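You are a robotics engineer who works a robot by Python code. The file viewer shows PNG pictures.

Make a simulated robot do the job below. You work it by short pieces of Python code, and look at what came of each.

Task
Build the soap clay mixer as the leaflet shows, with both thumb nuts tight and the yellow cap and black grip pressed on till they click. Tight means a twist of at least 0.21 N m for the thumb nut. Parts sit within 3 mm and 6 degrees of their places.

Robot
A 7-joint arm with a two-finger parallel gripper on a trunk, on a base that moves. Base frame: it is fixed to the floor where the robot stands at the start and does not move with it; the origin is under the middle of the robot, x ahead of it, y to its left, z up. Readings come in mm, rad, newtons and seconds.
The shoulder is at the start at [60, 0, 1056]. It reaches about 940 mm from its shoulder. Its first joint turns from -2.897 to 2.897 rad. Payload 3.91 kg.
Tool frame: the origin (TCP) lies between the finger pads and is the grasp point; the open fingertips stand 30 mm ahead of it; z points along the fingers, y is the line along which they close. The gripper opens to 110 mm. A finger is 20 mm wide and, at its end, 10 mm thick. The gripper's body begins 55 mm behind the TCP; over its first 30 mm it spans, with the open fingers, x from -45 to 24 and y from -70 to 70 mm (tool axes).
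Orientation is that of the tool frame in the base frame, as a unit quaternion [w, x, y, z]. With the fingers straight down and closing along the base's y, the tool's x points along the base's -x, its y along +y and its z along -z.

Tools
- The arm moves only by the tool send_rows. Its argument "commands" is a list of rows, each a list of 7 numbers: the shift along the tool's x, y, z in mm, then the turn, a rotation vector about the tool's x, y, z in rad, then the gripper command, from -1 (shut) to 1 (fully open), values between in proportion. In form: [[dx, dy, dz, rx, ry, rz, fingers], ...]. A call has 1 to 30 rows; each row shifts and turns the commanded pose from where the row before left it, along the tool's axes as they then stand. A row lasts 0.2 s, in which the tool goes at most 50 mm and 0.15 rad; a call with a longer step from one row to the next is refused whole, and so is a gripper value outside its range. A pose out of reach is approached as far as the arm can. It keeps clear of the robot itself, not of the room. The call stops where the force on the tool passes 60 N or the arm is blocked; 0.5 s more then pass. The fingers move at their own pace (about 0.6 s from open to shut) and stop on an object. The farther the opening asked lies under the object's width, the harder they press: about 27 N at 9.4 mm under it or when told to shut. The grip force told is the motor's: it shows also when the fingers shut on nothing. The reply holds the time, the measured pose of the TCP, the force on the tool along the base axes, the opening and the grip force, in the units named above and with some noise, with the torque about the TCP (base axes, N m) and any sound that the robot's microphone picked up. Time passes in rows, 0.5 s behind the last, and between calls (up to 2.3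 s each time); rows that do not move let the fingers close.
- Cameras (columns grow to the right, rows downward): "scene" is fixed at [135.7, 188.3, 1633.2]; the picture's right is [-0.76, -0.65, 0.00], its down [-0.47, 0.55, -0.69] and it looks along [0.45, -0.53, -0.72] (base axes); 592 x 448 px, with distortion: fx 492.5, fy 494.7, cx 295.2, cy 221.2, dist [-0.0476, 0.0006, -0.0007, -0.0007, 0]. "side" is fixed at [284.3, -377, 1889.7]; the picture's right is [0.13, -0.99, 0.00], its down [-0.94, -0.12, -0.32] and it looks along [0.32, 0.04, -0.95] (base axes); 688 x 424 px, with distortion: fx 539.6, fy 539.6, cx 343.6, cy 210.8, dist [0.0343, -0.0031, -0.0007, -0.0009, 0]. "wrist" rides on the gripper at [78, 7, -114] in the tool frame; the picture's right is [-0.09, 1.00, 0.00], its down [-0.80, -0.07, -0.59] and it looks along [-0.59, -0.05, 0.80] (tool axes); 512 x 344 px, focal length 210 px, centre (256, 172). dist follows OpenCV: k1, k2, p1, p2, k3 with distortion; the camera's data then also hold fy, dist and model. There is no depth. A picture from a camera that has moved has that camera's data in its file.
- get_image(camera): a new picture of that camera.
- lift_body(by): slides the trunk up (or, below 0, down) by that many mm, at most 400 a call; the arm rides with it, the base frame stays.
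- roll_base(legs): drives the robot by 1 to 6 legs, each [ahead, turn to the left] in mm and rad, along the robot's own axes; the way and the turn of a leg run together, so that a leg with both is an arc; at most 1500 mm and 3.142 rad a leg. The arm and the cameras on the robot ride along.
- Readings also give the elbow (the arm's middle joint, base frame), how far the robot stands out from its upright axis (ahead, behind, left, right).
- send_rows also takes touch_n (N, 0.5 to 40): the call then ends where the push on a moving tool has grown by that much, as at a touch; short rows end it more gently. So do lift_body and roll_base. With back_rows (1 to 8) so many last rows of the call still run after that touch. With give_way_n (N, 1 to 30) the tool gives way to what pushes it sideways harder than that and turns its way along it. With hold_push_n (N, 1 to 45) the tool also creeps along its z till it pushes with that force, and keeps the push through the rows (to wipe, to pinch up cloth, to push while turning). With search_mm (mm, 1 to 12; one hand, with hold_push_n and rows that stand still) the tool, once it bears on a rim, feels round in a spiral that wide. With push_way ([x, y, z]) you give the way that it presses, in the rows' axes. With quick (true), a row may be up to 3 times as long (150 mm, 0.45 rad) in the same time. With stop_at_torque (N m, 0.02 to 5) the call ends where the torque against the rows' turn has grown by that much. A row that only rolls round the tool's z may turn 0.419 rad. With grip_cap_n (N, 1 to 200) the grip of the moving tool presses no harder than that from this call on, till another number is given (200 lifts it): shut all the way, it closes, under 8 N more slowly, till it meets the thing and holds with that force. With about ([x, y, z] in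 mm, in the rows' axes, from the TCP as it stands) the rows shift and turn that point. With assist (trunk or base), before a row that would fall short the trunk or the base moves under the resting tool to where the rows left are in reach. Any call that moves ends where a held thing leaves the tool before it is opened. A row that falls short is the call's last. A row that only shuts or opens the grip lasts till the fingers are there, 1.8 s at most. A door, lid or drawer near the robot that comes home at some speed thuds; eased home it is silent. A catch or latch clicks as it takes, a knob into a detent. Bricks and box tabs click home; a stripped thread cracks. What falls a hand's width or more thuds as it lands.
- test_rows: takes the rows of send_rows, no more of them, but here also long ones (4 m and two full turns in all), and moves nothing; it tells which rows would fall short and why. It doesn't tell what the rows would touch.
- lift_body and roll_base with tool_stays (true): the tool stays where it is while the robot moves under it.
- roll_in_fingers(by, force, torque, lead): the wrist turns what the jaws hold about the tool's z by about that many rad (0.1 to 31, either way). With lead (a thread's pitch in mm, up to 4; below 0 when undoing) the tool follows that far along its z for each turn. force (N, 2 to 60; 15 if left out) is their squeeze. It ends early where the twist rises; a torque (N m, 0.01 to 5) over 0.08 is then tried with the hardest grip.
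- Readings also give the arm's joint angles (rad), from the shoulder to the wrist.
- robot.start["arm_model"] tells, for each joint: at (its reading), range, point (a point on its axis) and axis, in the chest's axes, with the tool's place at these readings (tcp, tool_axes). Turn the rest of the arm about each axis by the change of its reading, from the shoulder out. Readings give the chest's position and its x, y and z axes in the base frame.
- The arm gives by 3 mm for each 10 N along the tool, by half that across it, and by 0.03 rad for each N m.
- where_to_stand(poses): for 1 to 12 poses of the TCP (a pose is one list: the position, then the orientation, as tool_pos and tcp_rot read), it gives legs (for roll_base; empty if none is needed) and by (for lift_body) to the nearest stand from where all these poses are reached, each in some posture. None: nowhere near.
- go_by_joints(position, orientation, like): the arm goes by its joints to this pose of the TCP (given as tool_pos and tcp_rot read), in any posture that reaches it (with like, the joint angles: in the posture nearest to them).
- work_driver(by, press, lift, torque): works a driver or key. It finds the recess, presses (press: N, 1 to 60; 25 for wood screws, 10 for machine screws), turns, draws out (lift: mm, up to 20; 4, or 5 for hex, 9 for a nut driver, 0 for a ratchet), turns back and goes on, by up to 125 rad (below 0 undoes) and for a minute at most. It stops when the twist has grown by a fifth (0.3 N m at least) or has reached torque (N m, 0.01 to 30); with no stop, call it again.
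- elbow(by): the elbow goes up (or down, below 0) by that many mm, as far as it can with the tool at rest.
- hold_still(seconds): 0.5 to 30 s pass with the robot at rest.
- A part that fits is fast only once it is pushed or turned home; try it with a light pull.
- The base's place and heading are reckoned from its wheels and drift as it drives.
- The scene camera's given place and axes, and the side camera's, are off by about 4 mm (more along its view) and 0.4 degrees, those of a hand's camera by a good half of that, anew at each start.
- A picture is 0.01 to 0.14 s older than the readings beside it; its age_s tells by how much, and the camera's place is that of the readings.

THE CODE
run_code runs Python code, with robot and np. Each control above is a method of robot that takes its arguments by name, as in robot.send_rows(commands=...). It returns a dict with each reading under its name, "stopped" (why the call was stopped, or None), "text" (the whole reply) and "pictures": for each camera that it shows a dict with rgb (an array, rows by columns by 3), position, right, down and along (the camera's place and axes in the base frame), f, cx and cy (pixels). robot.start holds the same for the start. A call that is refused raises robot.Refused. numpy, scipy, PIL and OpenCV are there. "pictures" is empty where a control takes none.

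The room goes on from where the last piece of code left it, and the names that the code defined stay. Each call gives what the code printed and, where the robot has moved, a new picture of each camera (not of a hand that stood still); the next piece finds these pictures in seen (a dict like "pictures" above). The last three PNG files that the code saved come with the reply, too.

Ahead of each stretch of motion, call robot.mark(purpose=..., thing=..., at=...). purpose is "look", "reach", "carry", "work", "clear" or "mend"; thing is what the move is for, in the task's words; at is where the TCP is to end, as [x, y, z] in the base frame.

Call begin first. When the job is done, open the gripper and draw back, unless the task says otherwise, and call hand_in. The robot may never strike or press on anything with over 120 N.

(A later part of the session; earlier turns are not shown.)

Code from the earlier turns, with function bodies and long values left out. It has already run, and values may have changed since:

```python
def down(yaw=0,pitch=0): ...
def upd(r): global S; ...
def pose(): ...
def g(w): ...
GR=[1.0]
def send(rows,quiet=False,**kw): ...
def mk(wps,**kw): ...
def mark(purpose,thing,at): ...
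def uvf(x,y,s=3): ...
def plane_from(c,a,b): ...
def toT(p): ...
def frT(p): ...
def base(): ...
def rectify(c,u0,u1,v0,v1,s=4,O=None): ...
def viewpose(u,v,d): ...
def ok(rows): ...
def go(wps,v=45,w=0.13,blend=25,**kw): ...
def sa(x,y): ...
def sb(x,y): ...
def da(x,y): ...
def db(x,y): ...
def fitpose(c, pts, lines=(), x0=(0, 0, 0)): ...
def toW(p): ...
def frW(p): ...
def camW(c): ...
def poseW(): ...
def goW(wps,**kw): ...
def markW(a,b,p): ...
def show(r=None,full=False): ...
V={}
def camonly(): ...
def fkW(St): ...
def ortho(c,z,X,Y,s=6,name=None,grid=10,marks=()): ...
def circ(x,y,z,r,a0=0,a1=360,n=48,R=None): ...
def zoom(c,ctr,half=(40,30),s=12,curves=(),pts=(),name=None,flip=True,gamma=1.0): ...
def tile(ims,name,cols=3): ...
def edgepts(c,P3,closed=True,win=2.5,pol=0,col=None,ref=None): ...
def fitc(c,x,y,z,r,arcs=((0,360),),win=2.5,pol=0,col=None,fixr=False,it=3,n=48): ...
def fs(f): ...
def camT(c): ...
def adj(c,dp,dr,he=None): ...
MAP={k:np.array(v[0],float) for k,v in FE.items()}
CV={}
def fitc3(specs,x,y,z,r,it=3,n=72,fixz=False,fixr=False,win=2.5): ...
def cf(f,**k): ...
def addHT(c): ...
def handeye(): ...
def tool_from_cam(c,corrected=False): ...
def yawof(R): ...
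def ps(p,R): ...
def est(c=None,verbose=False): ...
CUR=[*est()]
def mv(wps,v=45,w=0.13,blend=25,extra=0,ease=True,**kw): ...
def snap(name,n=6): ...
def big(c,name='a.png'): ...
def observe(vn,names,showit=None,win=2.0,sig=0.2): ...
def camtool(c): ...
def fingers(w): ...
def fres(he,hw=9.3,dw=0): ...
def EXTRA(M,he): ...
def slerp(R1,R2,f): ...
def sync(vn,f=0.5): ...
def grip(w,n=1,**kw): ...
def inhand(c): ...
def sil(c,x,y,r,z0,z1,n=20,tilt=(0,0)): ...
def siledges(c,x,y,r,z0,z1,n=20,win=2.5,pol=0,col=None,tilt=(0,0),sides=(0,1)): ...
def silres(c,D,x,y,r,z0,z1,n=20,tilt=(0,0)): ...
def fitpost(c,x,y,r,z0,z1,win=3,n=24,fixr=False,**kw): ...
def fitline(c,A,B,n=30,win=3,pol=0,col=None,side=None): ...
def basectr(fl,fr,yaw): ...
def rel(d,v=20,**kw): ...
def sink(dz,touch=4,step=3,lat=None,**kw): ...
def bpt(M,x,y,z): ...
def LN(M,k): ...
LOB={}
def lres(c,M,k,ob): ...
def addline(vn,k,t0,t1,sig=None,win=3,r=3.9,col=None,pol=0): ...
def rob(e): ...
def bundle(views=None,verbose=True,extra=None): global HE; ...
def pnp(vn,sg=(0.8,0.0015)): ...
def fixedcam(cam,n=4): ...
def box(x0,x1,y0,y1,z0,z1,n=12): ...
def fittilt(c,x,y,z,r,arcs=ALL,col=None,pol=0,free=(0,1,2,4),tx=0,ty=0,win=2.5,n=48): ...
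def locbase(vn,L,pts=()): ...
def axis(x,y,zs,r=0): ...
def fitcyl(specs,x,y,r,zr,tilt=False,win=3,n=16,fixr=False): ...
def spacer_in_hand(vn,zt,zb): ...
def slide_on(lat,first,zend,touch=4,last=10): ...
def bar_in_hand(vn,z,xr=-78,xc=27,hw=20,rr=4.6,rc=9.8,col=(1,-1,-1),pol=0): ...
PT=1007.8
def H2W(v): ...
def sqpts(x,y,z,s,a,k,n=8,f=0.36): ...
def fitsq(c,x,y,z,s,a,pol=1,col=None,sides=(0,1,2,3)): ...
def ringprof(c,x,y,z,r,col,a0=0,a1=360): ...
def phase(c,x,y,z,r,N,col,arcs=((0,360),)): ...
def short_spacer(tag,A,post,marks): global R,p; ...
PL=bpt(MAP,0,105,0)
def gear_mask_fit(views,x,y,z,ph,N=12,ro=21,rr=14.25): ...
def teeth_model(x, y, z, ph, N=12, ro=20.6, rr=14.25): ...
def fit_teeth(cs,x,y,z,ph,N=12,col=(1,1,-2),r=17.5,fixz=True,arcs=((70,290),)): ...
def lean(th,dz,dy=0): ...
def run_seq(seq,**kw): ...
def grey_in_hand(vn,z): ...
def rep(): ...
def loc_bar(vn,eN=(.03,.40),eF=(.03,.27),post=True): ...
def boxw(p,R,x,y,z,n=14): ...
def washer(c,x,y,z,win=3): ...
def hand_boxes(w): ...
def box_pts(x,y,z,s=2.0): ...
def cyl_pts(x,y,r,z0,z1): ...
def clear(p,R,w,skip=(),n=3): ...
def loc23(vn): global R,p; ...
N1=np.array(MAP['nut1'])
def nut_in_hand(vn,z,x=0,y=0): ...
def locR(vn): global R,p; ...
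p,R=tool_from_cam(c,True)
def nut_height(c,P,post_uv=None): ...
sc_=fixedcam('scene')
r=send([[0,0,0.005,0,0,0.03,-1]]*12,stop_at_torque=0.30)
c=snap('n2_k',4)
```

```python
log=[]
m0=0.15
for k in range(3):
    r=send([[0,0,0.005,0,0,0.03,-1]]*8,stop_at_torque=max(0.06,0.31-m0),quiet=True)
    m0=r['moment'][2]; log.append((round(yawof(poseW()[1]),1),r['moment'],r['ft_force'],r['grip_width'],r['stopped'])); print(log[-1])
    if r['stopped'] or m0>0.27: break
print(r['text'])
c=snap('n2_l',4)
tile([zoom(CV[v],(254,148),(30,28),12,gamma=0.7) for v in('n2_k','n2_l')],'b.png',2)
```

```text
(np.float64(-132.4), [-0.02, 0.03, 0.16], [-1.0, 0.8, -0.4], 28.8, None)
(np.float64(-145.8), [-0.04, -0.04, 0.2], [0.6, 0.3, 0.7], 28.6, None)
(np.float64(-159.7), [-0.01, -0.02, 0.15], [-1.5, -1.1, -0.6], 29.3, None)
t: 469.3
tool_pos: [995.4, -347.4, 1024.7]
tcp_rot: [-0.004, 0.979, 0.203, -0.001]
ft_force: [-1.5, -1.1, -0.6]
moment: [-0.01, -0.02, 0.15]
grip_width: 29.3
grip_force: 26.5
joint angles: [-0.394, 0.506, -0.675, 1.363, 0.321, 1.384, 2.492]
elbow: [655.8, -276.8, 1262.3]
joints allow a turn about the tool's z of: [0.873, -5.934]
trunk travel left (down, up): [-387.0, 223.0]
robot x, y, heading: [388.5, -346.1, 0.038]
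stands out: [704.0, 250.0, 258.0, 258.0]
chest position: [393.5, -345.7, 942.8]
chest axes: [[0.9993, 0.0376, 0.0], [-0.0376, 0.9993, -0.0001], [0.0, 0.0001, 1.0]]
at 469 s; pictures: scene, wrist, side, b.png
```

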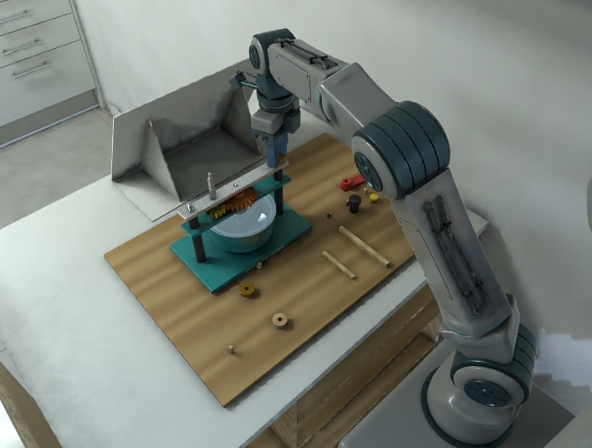

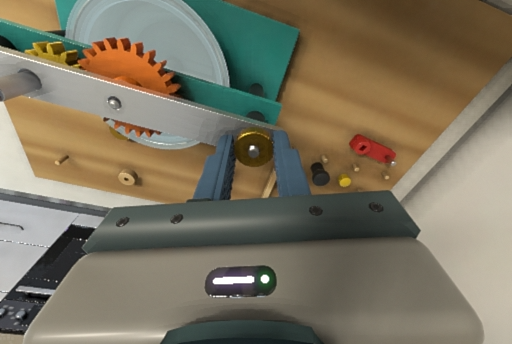

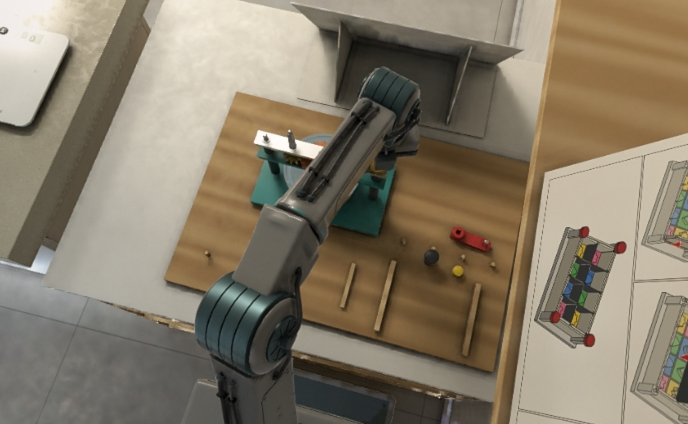

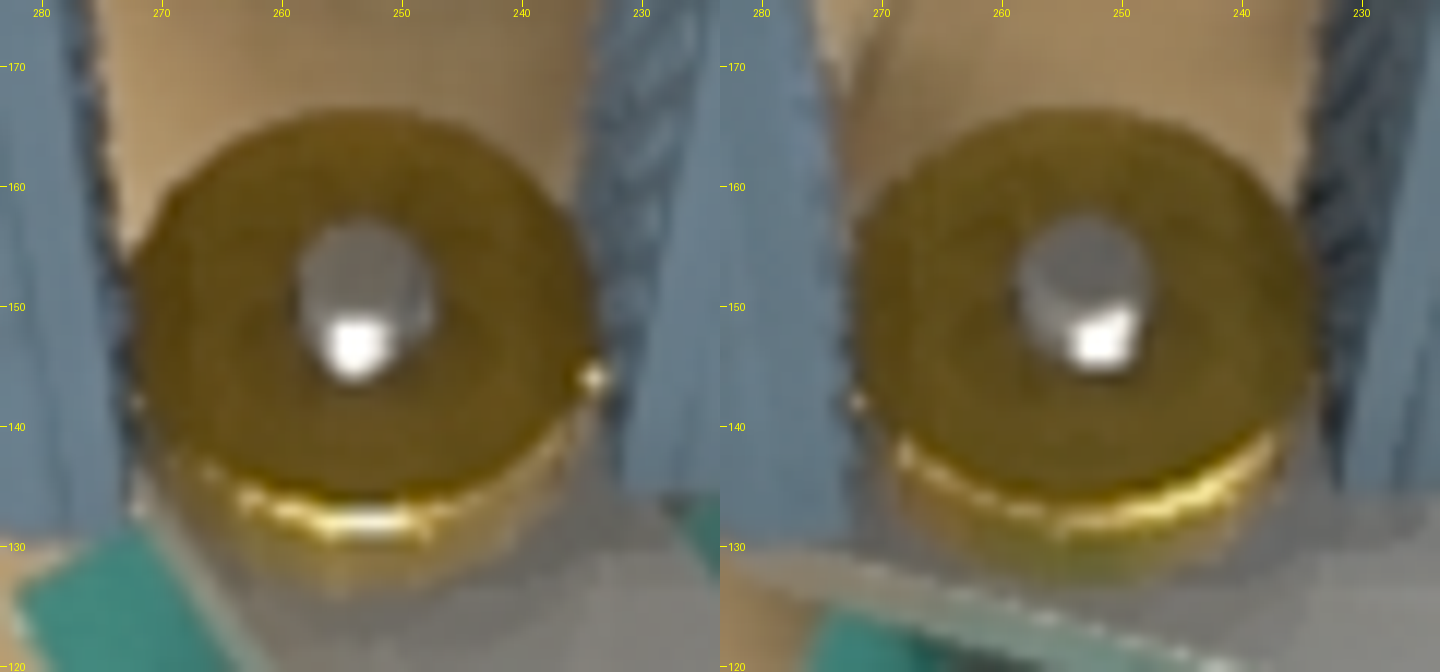

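```python
for k in range(3):
    r=upd(robot.hold_still(seconds=0.5)); print(r['t'],r['moment'],r['mean force'],r['grip_width'],r['grip_force'])
print({k:(v if k not in('arm_model','pictures','text') else '...') for k,v in robot.start.items()})
print(robot.start['text'][:3000])
```

```text
469.8 [0.03, 0.04, 0.11] [-0.37, -0.36, 0.09] 29.3 26.9
470.3 [0.03, -0.01, 0.11] [-0.55, -0.54, -0.14] 29.3 27.3
470.8 [-0.03, 0.07, 0.09] [-0.99, -0.31, -0.22] 29.3 26.7
{'stopped': None, 'text': '...', 't': 0.0, 'tool_pos': [194.1, -400.3, 1176.7], 'tcp_rot': [0.001, 0.002, 1.0, -0.001], 'ft_force': [-0.5, 1.0, -0.8], 'moment': [0.01, 0.03, -0.01], 'grip_width': 109.9, 'grip_force': 0.1, 'joint angles': [-0.789, -0.801, -1.304, 1.724, -0.77, 1.649, -0.485], 'elbow': [-102.4, -215.1, 1325.7], 'trunk travel left (down, up)': [-501.0, 109.0], 'robot x, y, heading': [1.4, 0.7, 0.0], 'stands out': [250.0, 250.0, 258.0, 470.0], 'chest position': [0.0, 0.9, 1056.2], 'chest axes': [[1.0, 0.0, 0.0], [0.0, 1.0, 0.0001], [0.0, -0.0001, 1.0]], 'pictures': '...', 'arm_model': '...'}
t: 0.0
tool_pos: [194.1, -400.3, 1176.7]
tcp_rot: [0.001, 0.002, 1.0, -0.001]
ft_force: [-0.5, 1.0, -0.8]
moment: [0.01, 0.03, -0.01]
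grip_width: 109.9
grip_force: 0.1
joint angles: [-0.789, -0.801, -1.304, 1.724, -0.77, 1.649, -0.485]
elbow: [-102.4, -215.1, 1325.7]
trunk travel left (down, up): [-501.0, 109.0]
robot x, y, heading: [1.4, 0.7, 0.0]
stands out: [250.0, 250.0, 258.0, 470.0]
chest position: [0.0, 0.9, 1056.2]
chest axes: [[1.0, 0.0, 0.0], [0.0, 1.0, 0.0001], [0.0, -0.0001, 1.0]]
at 471 s; pictures: scene, wrist, side
```

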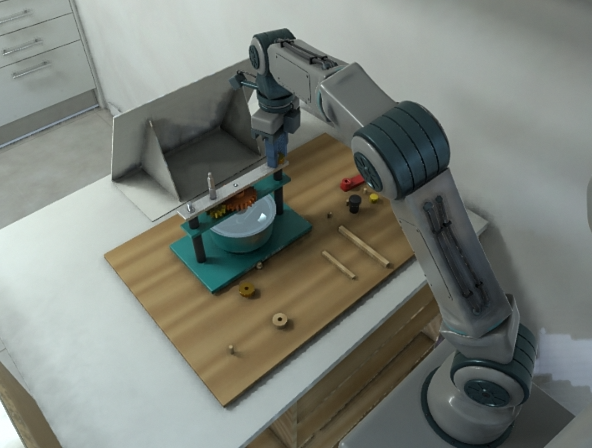

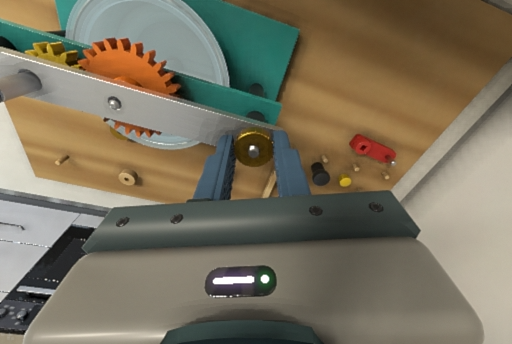

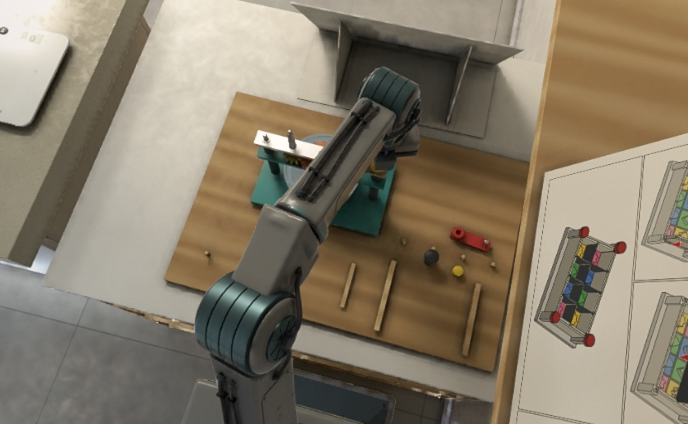

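```python
y0=yawof(poseW()[1])
r=send([[0,0,0,0,0,0.05,-1]]*9,stop_at_torque=0.15); print(r['text']); print(yawof(poseW()[1])-y0)
```

```text
t 472.6 W [711.3, -303.9, 1024.7] z [-0.005, 0.008] yaw -168.92 F [-0.5, 0.0, 0.2] M [-0.06, -0.03, -0.15] w 29.0 27.4 | stop: stopped in row 4: the torque grew by the amount asked; the commanded pose is now the measured one | q [-0.412, 0.515, -0.707, 1.361, 0.339, 1.389, 2.637] elb [372.0, -212.0, 1257.0]
   >> joints allow a turn about the tool's z of: [0.873, -6.109] / stopped in row 4: the torque grew by the amount asked; the commanded pose is now the measured one
t: 472.6
tool_pos: [995.6, -347.3, 1024.7]
tcp_rot: [-0.004, 0.992, 0.124, -0.002]
ft_force: [-0.5, 0.0, 0.2]
moment: [-0.06, -0.03, -0.15]
grip_width: 29.0
grip_force: 27.4
joint angles: [-0.412, 0.515, -0.707, 1.361, 0.339, 1.389, 2.637]
elbow: [652.1, -273.9, 1257.5]
joints allow a turn about the tool's z of: [0.873, -6.109]
trunk travel left (down, up): [-387.0, 223.0]
robot x, y, heading: [388.5, -346.1, 0.038]
stands out: [705.0, 250.0, 258.0, 258.0]
chest position: [393.5, -345.7, 942.8]
chest axes: [[0.9993, 0.0376, -0.0001], [-0.0376, 0.9993, -0.0001], [0.0, 0.0001, 1.0]]
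stopped in row 4: the torque grew by the amount asked; the commanded pose is now the measured one
-8.93207767743175
at 473 s; pictures: scene, wrist, side
```

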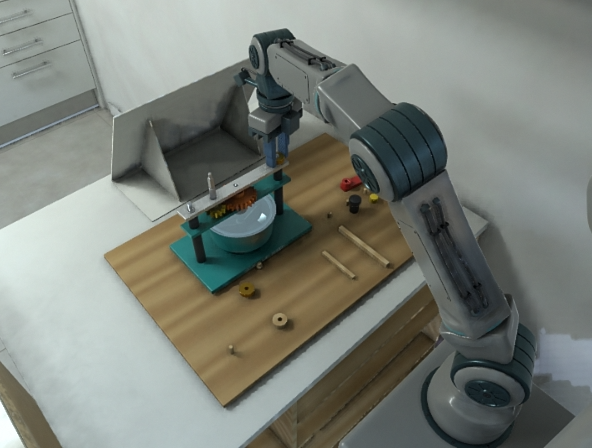

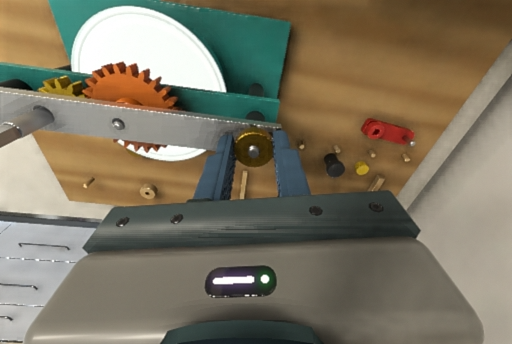

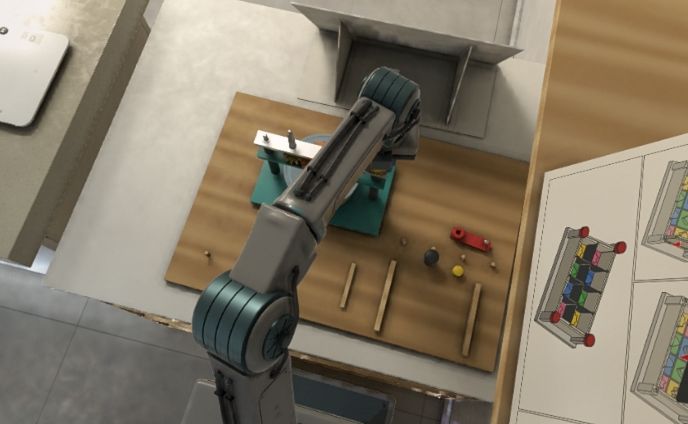

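```python
r=upd(robot.roll_in_fingers(by=1.5,force=60,torque=0.25,lead=1.25)); print(r['text']); show(r)
CUR[:]=est(); GR[0]=g(r['grip_width']); print(ps(*CUR))
c=snap('n2_m',6); zoom(c,(254,148),(30,28),12,gamma=0.7,name='a.png')
```

```text
t: 483.8
tool_pos: [996.1, -344.9, 1023.3]
tcp_rot: [-0.002, 1.0, -0.006, -0.001]
ft_force: [0.3, 0.7, 0.1]
mean force: [0.06, -0.41, -0.09]
moment: [-0.01, -0.02, 0.0]
grip_width: 44.9
grip_force: 0.1
joint angles: [-0.447, 0.529, -0.761, 1.365, 0.363, 1.393, 2.88]
elbow: [653.7, -268.3, 1258.1]
trunk travel left (down, up): [-387.0, 223.0]
robot x, y, heading: [388.5, -346.1, 0.038]
stands out: [706.0, 250.0, 258.0, 258.0]
chest position: [393.6, -345.7, 942.8]
chest axes: [[0.9993, 0.0376, -0.0001], [-0.0376, 0.9993, -0.0001], [0.0001, 0.0001, 1.0]]
fingers rolled: 0.017
strokes: 2
stopped: the twist at the wrist rose to the torque asked for
t 483.8 W [712.0, -301.5, 1023.3] z [-0.002, 0.004] yaw 176.15 F [0.3, 0.7, 0.1] M [-0.01, -0.02, 0.0] w 44.9 0.1 | stop: the twist at the wrist rose to the torque asked for | q [-0.447, 0.529, -0.761, 1.365, 0.363, 1.393, 2.88] elb [374.0, -206.0, 1258.0]
   >> mean force: [0.06, -0.41, -0.09] / fingers rolled: 0.017 / strokes: 2 / stopped: the twist at the wrist rose to the torque asked for
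[ 711.74 -303.15 1023.72] tilt [-2.8  3.5] yaw 176.20
at 484 s; pictures: scene, wrist, side, a.png
```

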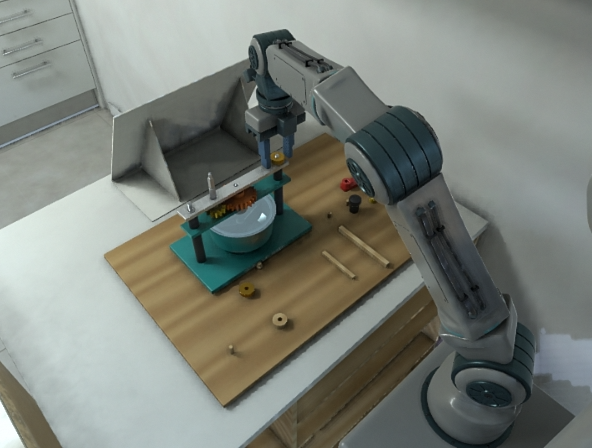

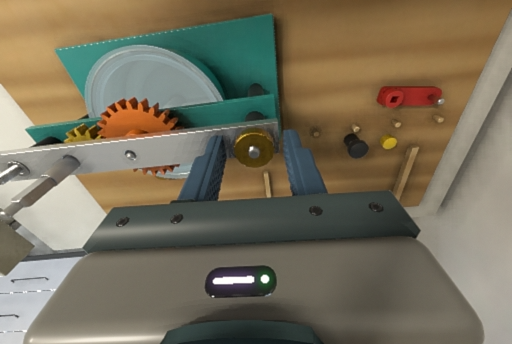

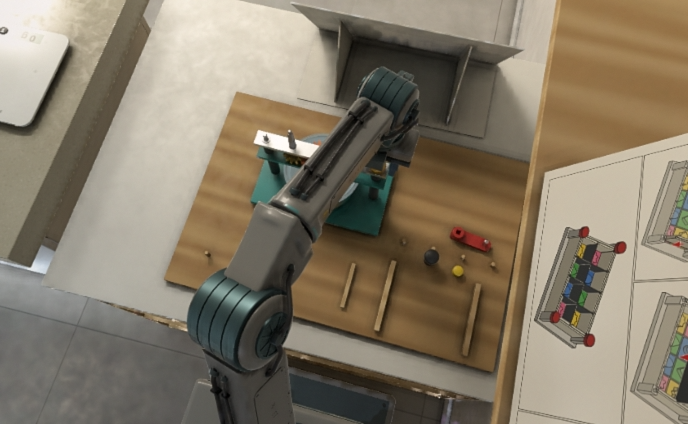

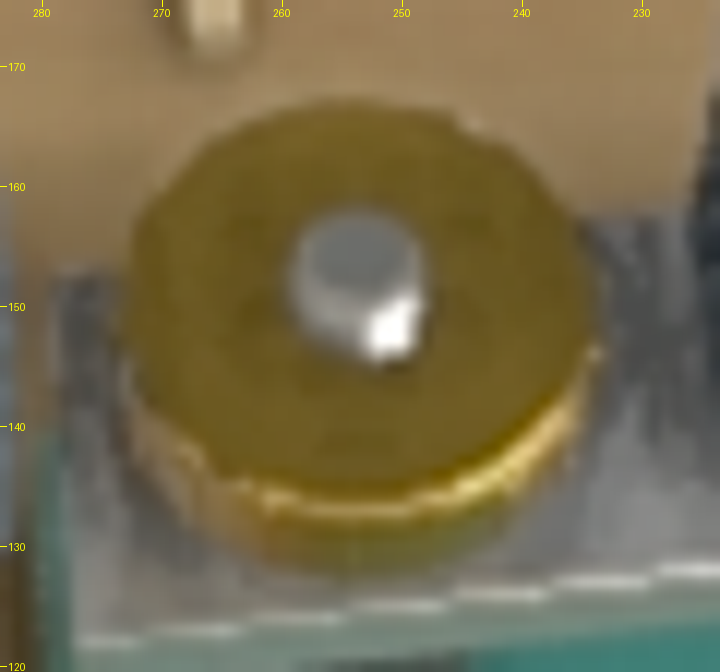

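```python
r=upd(robot.roll_in_fingers(by=0.9,force=60,torque=0.29,lead=1.25)); print(r['text'][-260:]); show(r)
CUR[:]=est(); GR[0]=g(r['grip_width']); print(ps(*CUR))
c=snap('n2_n',6); zoom(c,(254,148),(30,28),12,gamma=0.7,name='a.png')
```

```text
87.0, 223.0]
robot x, y, heading: [388.5, -346.1, 0.038]
stands out: [706.0, 250.0, 258.0, 258.0]
chest position: [393.6, -345.7, 942.3]
chest axes: [[0.9993, 0.0376, -0.0001], [-0.0376, 0.9993, -0.0001], [0.0001, 0.0001, 1.0]]
fingers rolled: 0.908
strokes: 1
t 496.6 W [712.2, -301.9, 1023.0] z [0.002, 0.002] yaw 179.70 F [-0.2, -0.8, -0.8] M [0.01, -0.0, -0.01] w 44.9 0.1 | stop: None | q [-0.41, 0.51, -0.696, 1.367, 0.326, 1.379, 2.843] elb [372.0, -213.0, 1260.0]
   >> mean force: [0.07, -0.08, 0.12] / fingers rolled: 0.908 / strokes: 1
[ 712.02 -303.24 1023.42] tilt [2.  1.3] yaw 179.77
at 497 s; pictures: scene, wrist, side, a.png
```

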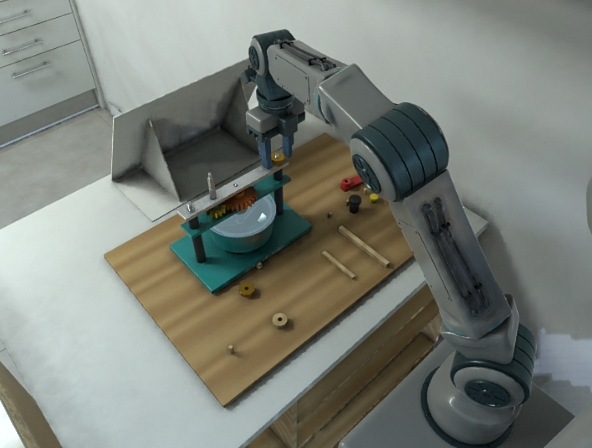

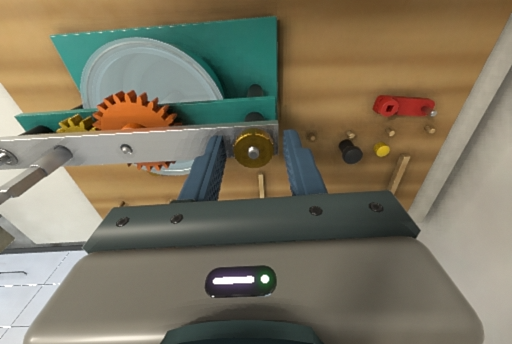

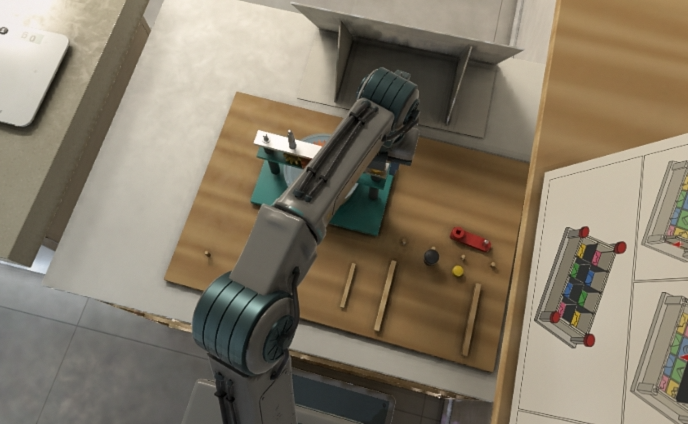

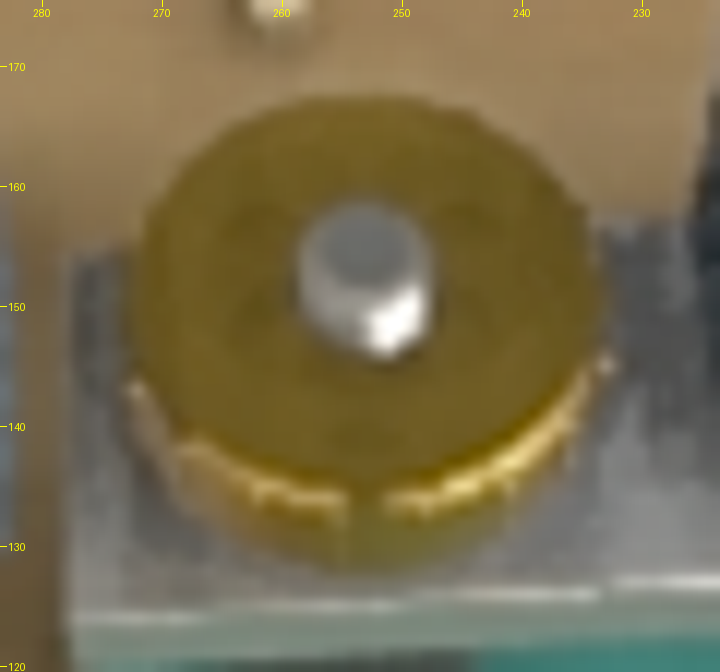

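```python
G45=g(41)
rows=[[0,0,0,0,0,-a,G45] for a in [0.2]+[0.4]*7+[0.25,0.1]]
r=send(rows); CUR[:]=est()
c=snap('n2_o',6); c=locR('n2_o'); print(ps(p,R))
ch=inhand(V['n2_o']); zt_=1003.5-p[2]; f=fitc(ch,0,0,zt_,14.6,col=(-1,-1,1),arcs=((-70,70),),fixr=True); print('nut in hand',fs(f))
zoom(ch,(254,148),(30,28),12,curves=[cf(f)],gamma=0.7,name='a.png')
```

```text
t 499.1 W [712.9, -303.3, 1024.0] z [-0.002, 0.002] yaw 11.54 F [-0.1, -0.3, 0.4] M [-0.03, 0.01, 0.01] w 41.2 0.1 | stop: None | q [0.019, 0.438, -0.038, 1.358, 0.019, 1.347, -0.278] elb [366.0, -279.0, 1271.0]
   >> joints allow a turn about the tool's z of: [4.014, -2.967]
n2_o dv [-0.71  0.59 -0.31] [0.5 0.7 0.8] {'nut1': 0.09} {'eN': 0.23, 'eR': 0.29}
tool [ 712.3  -303.32 1023.13] tilt [-1.5  3.6] yaw 11.59
washer x 712.71 y -302.10 z 989.6 r 8.00 rms 0.12 n 5 | centre x 715.11 y -198.58 z 988.8 r 4.56 rms 0.16 n 48
[ 712.3  -303.32 1023.13] tilt [-1.5  3.6] yaw 11.59
nut in hand x 0.00 y -0.53 z -19.6 r 14.60 rms 0.09 n 17
at 499 s; pictures: scene, wrist, side, a.png
```

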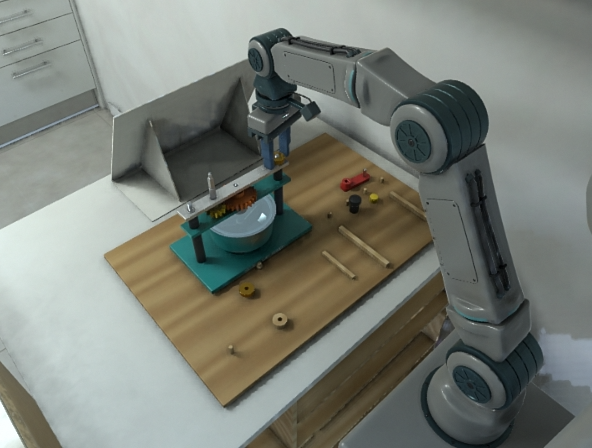

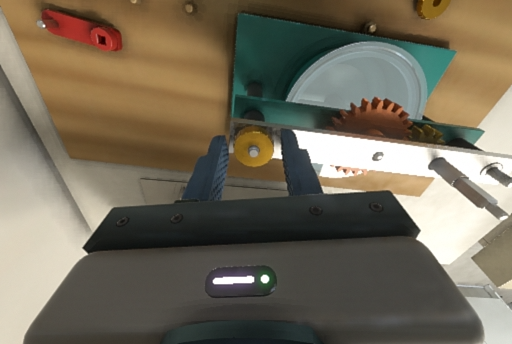

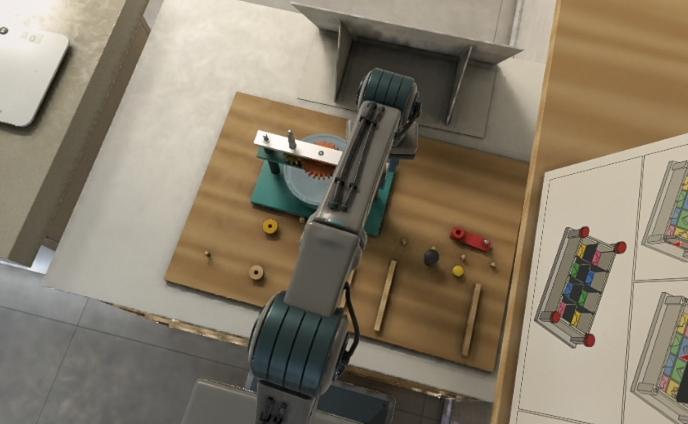

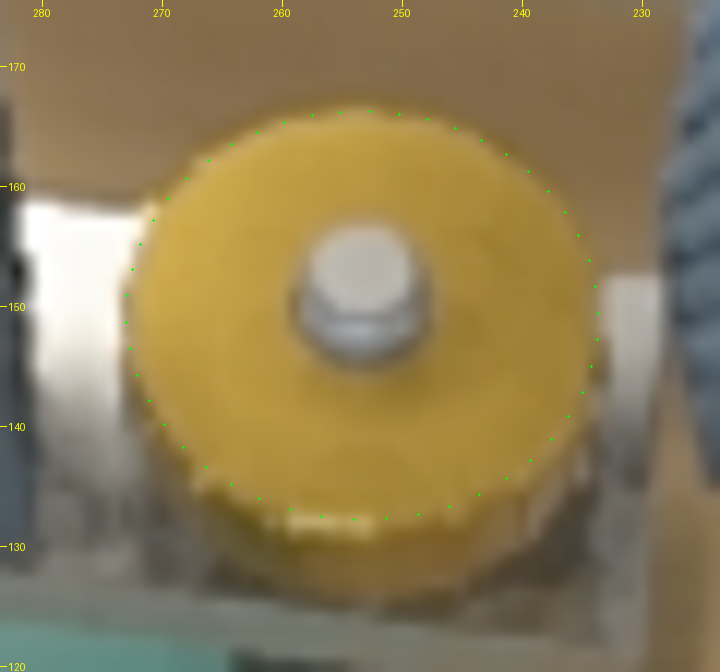

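```python
def brisk():
    rows=[[0,0,0,0,0,0,-1]]+[[0,0,0,0,0,a,-1] for a in (0.15,0.35,0.35,0.35)]+[[0,0,0,0,0,a,g(41)] for a in (0.28,0.15,0.06)]
    r=send(rows); CUR[:]=est(); return r
r=brisk(); print(r['text'][-120:])
c=snap('n2_p',6); big(c,'a.png')
sc_=fixedcam('scene'); zoom(sc_,(240,222),(85,75),6,curves=[np.concatenate([np.linspace(*LN(MAP,k),30) for k in('eN','eL','eR')])],flip=False,name='b.png')
```

```text
t 501.5 W [711.6, -302.7, 1023.9] z [0.003, 0.003] yaw -85.46 F [0.3, 0.8, -0.9] M [-0.02, -0.02, 0.04] w 40.8 0.1 | stop: None | q [-0.19, 0.45, -0.346, 1.367, 0.154, 1.351, 1.316] elb [367.0, -250.0, 1265.0]
   >> joints allow a turn about the tool's z of: [2.269, -5.061]
est position: [393.5, -345.7, 942.3]
chest axes: [[0.9993, 0.0374, 0.0], [-0.0374, 0.9993, -0.0001], [0.0, 0.0001, 1.0]]
at 501 s; pictures: scene, wrist, side, a.png, b.png
```

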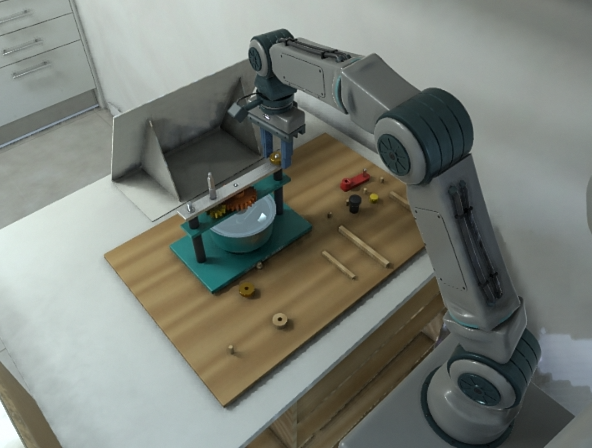

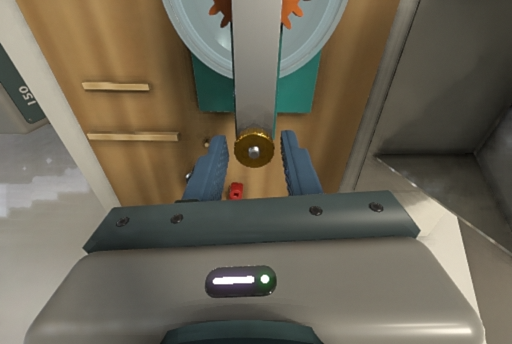

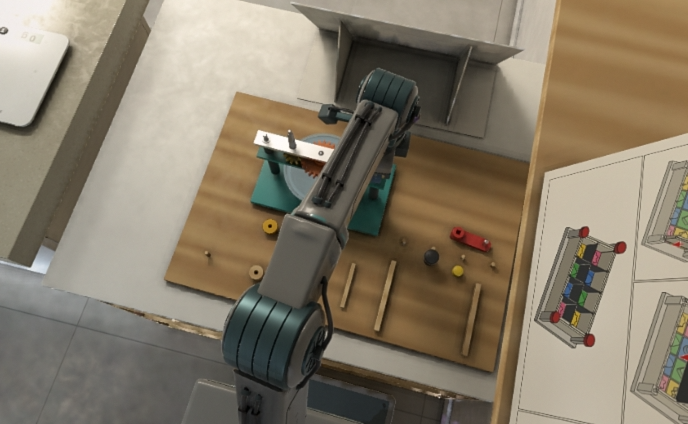

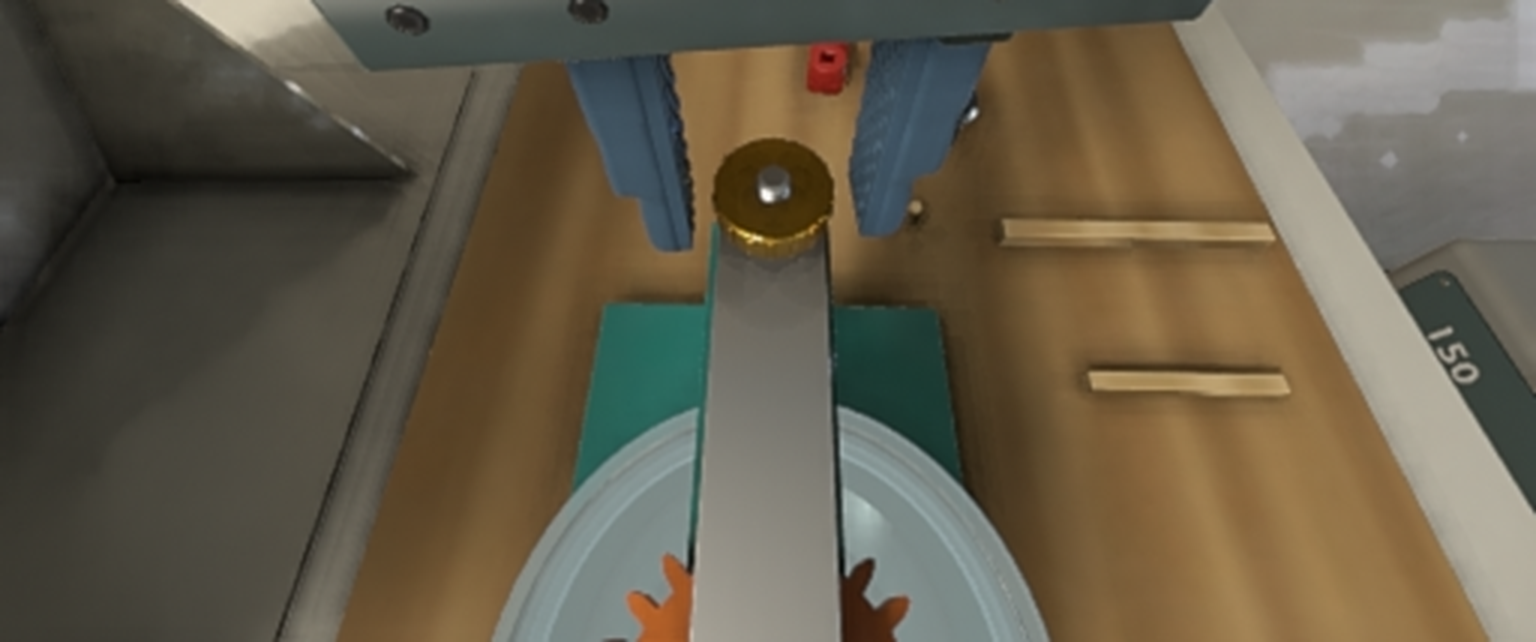

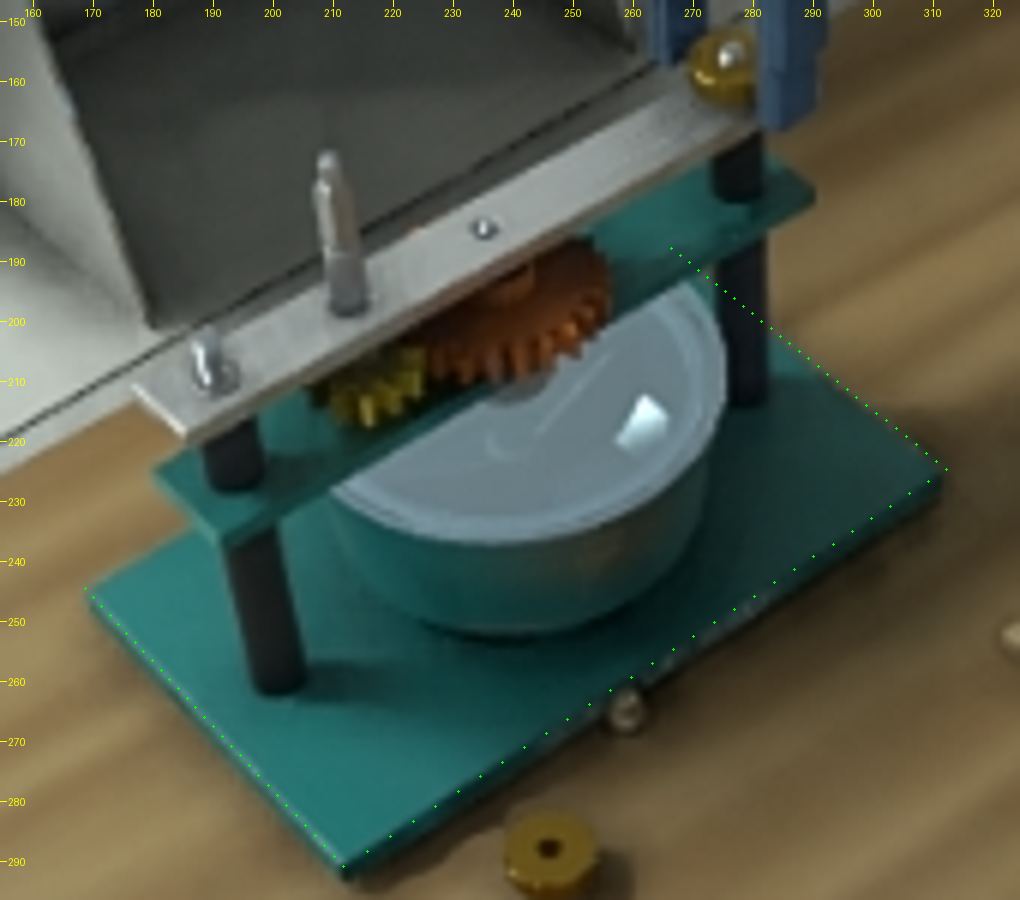

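```python
markW('clear','thumb nut',[712,-303,1048])
c0=CUR[0].copy(); R0=down(0)
markW('reach','thumb nut',[N1[0],N1[1],865.5])
mv([([c0[0],c0[1],1040],None,g(41)),([680,-270,1052],down(-65),g(41)),([612,-150,1015],down(-15),g(41)),([N1[0],N1[1],955],R0,g(41)),([N1[0],N1[1],893],R0,g(41))],v=42,blend=14,extra=2)
c=snap('n1_a',6); big(c,'a.png')
observe('n1_a',['nut1'],win=3); addline('n1_a','eN',.55,.98,col=(-1,1,1)); c=pnp('n1_a'); p,R=tool_from_cam(c,True); print(ps(p,R))
f1=fitc(c,*N1,3.9,pol=1); print(fs(f1))
```

```text
t 505.1 W [598.1, -118.1, 892.7] z [-0.002, 0.002] yaw 0.39 F [0.3, -0.2, -0.3] M [-0.01, -0.01, -0.01] w 40.8 0.1 | stop: None | q [-0.363, 0.333, -0.003, 1.922, 0.003, 0.89, 0.333] elb [318.0, -216.0, 1289.0]
   >> mean force: [-0.05, -0.09, -0.93] / joints allow a turn about the tool's z of: [3.665, -4.363]
   cmd [ 597.98 -116.97  893.  ] tilt [0. 0.] yaw -0.00 | est [ 597.92 -117.26  892.57] tilt [-2.8  0.9] yaw 0.42
n1_a dv [-0.24  0.26 -0.16] [0.2 0.2 0. ] {'nut1': 0.02} {'eN': 90.39}
[ 597.34 -116.49  892.65] tilt [-2.9  0.9] yaw 0.44
x 598.00 y -117.00 z 844.9 r 4.14 rms 0.14 n 48
at 505 s; pictures: scene, wrist, side, a.png
```

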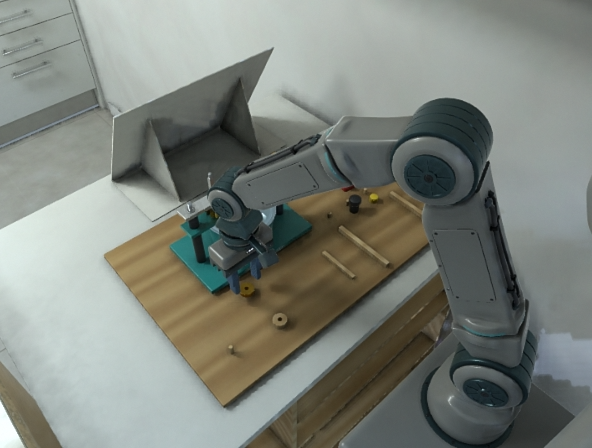

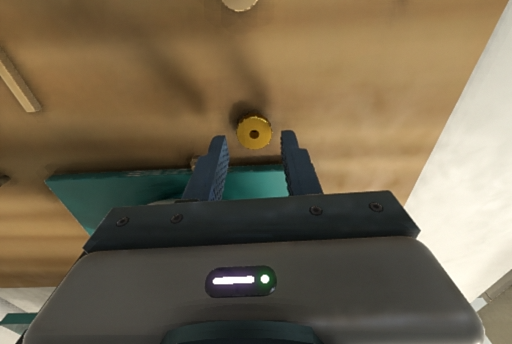

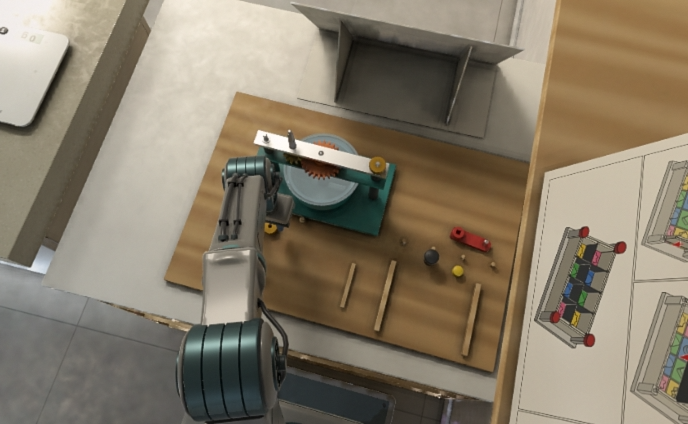

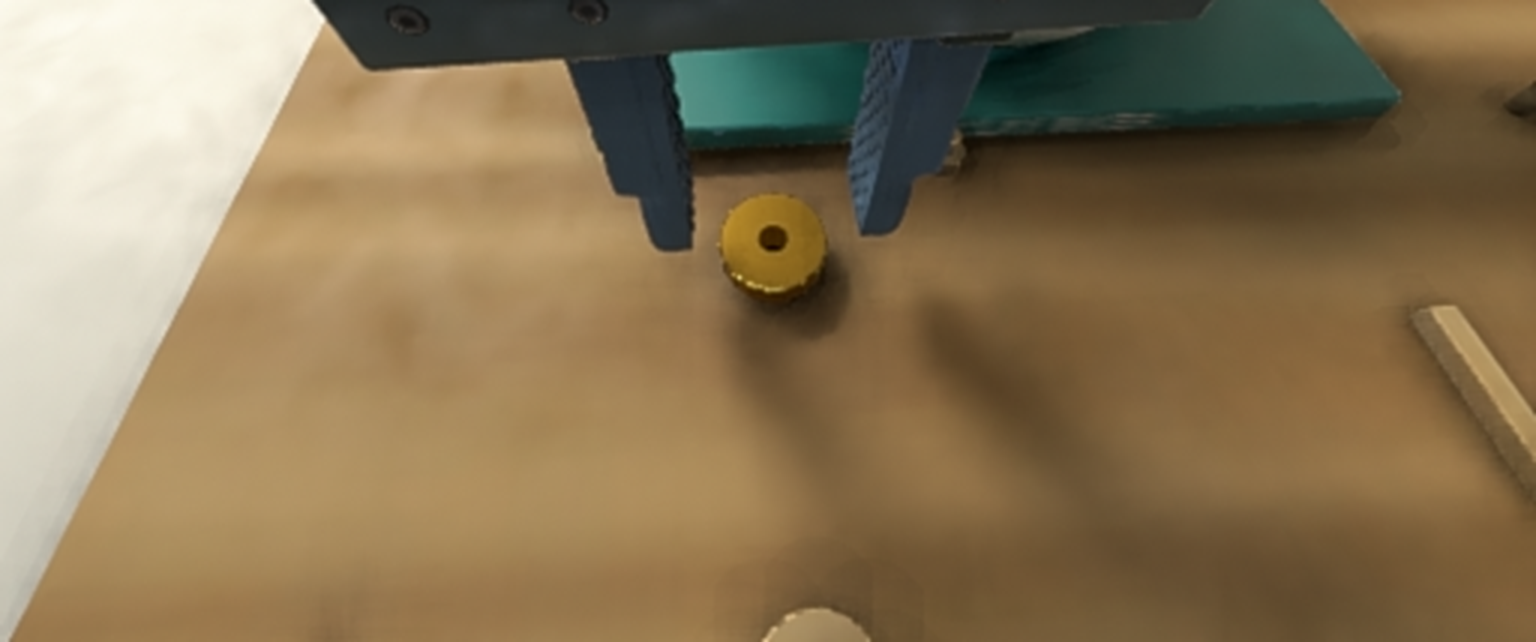

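```python
del LOB[('n1_a','eN')]
CUR[0]=p.copy()
mv([([f1['x'],f1['y'],880],R0,g(39)),([f1['x'],f1['y'],865.8],R0,g(38))],v=13,blend=4,extra=2)
c=snap('n1_b',4); observe('n1_b',['nut1'],win=3); c=pnp('n1_b'); p,R=tool_from_cam(c,True); print(ps(p,R))
zp=(p[2]+est()[0][2])/2; zn=844.8-zp; znb=830.6-zp; fh=nut_in_hand('n1_b',zn)
assert abs(fh['x'])<1.5 and abs(fh['y'])<2.2
grip(0); grip(0,1)
c=snap('n1_c',5); fh=nut_in_hand('n1_c',zn); nh=np.array([fh['x']+0.1,-0.45,znb])
T_=PL[:2]-nh[:2]; zh=PT+4.5-znb
markW('carry','thumb nut',[T_[0],T_[1],1030])
c0=CUR[0].copy()
mv([([c0[0],c0[1],930],R0),([625,-105,1030],R0),([690,-95,zh+12],R0),([T_[0],T_[1],zh+10],R0),([T_[0],T_[1],zh],R0)],v=40,blend=12,extra=2)
c=snap('n1_d',6); big(c,'a.png'); fh=nut_in_hand('n1_d',zn)
```

```text
t 506.4 W [598.2, -118.5, 866.4] z [-0.002, 0.002] yaw 0.39 F [-1.1, -0.7, -0.6] M [-0.03, 0.03, -0.04] w 38.6 0.0 | stop: None | q [-0.36, 0.374, -0.003, 1.948, 0.003, 0.822, 0.33] elb [335.0, -214.0, 1281.0]
   >> mean force: [-0.13, 0.08, -0.2] / joints allow a turn about the tool's z of: [3.665, -4.363]
   cmd [ 598.  -117.   865.8] tilt [0. 0.] yaw -0.00 | est [ 598.38 -118.31  865.94] tilt [-2.4  0.8] yaw 0.39
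n1_b dv [0.7  0.81 0.36] [ 0.4 -0.4  0.2] {'nut1': 0.05} {}
[ 598.47 -117.55  865.83] tilt [-2.2  0.7] yaw 0.38
n1_b hole x -0.37 y 0.54 z -21.1 r 4.21 rms 0.12 n 48 | rim x -0.32 y 0.55 z -21.1 r 14.60 rms 0.14 n 13
t 507.0 W [598.2, -118.1, 866.3] z [-0.002, 0.002] yaw 0.39 F [0.3, -0.0, 0.3] M [0.04, -0.02, -0.02] w 29.1 26.7 | stop: None | q [-0.36, 0.374, -0.003, 1.948, 0.005, 0.822, 0.33] elb [335.0, -214.0, 1281.0]
   >> mean force: [-0.04, 0.16, 0.53] / joints allow a turn about the tool's z of: [3.665, -4.363]
t 507.3 W [598.2, -118.1, 866.3] z [-0.002, 0.002] yaw 0.39 F [0.3, 0.1, 0.4] M [0.0, 0.05, -0.01] w 29.1 27.1 | stop: None | q [-0.36, 0.374, -0.003, 1.948, 0.005, 0.822, 0.33] elb [335.0, -214.0, 1281.0]
   >> mean force: [-0.35, 0.54, 0.8] / joints allow a turn about the tool's z of: [3.665, -4.363]
n1_c hole x -0.41 y -0.55 z -21.1 r 4.21 rms 0.10 n 48 | rim x -0.32 y -0.56 z -21.1 r 14.60 rms 0.13 n 13
t 509.6 W [719.0, -94.0, 1045.7] z [-0.002, 0.0] yaw 0.39 F [0.4, -0.3, -0.8] M [-0.01, -0.01, -0.02] w 29.1 27.3 | stop: None | q [-0.328, 0.531, -0.003, 1.143, 0.003, 1.471, 0.3] elb [385.0, -201.0, 1251.0]
   >> mean force: [0.22, -0.19, -1.03] / joints allow a turn about the tool's z of: [2.967, -3.665]
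   cmd [ 717.81  -93.62 1047.59] tilt [0. 0.] yaw -0.00 | est [ 718.95  -94.66 1046.65] tilt [-2.6  0.4] yaw 0.40
n1_d hole x -0.37 y -0.58 z -21.1 r 4.16 rms 0.08 n 42 | rim x -1.51 y 0.20 z -21.1 r 14.60 rms 0.06 n 10
at 510 s; pictures: scene, wrist, side, a.png
```

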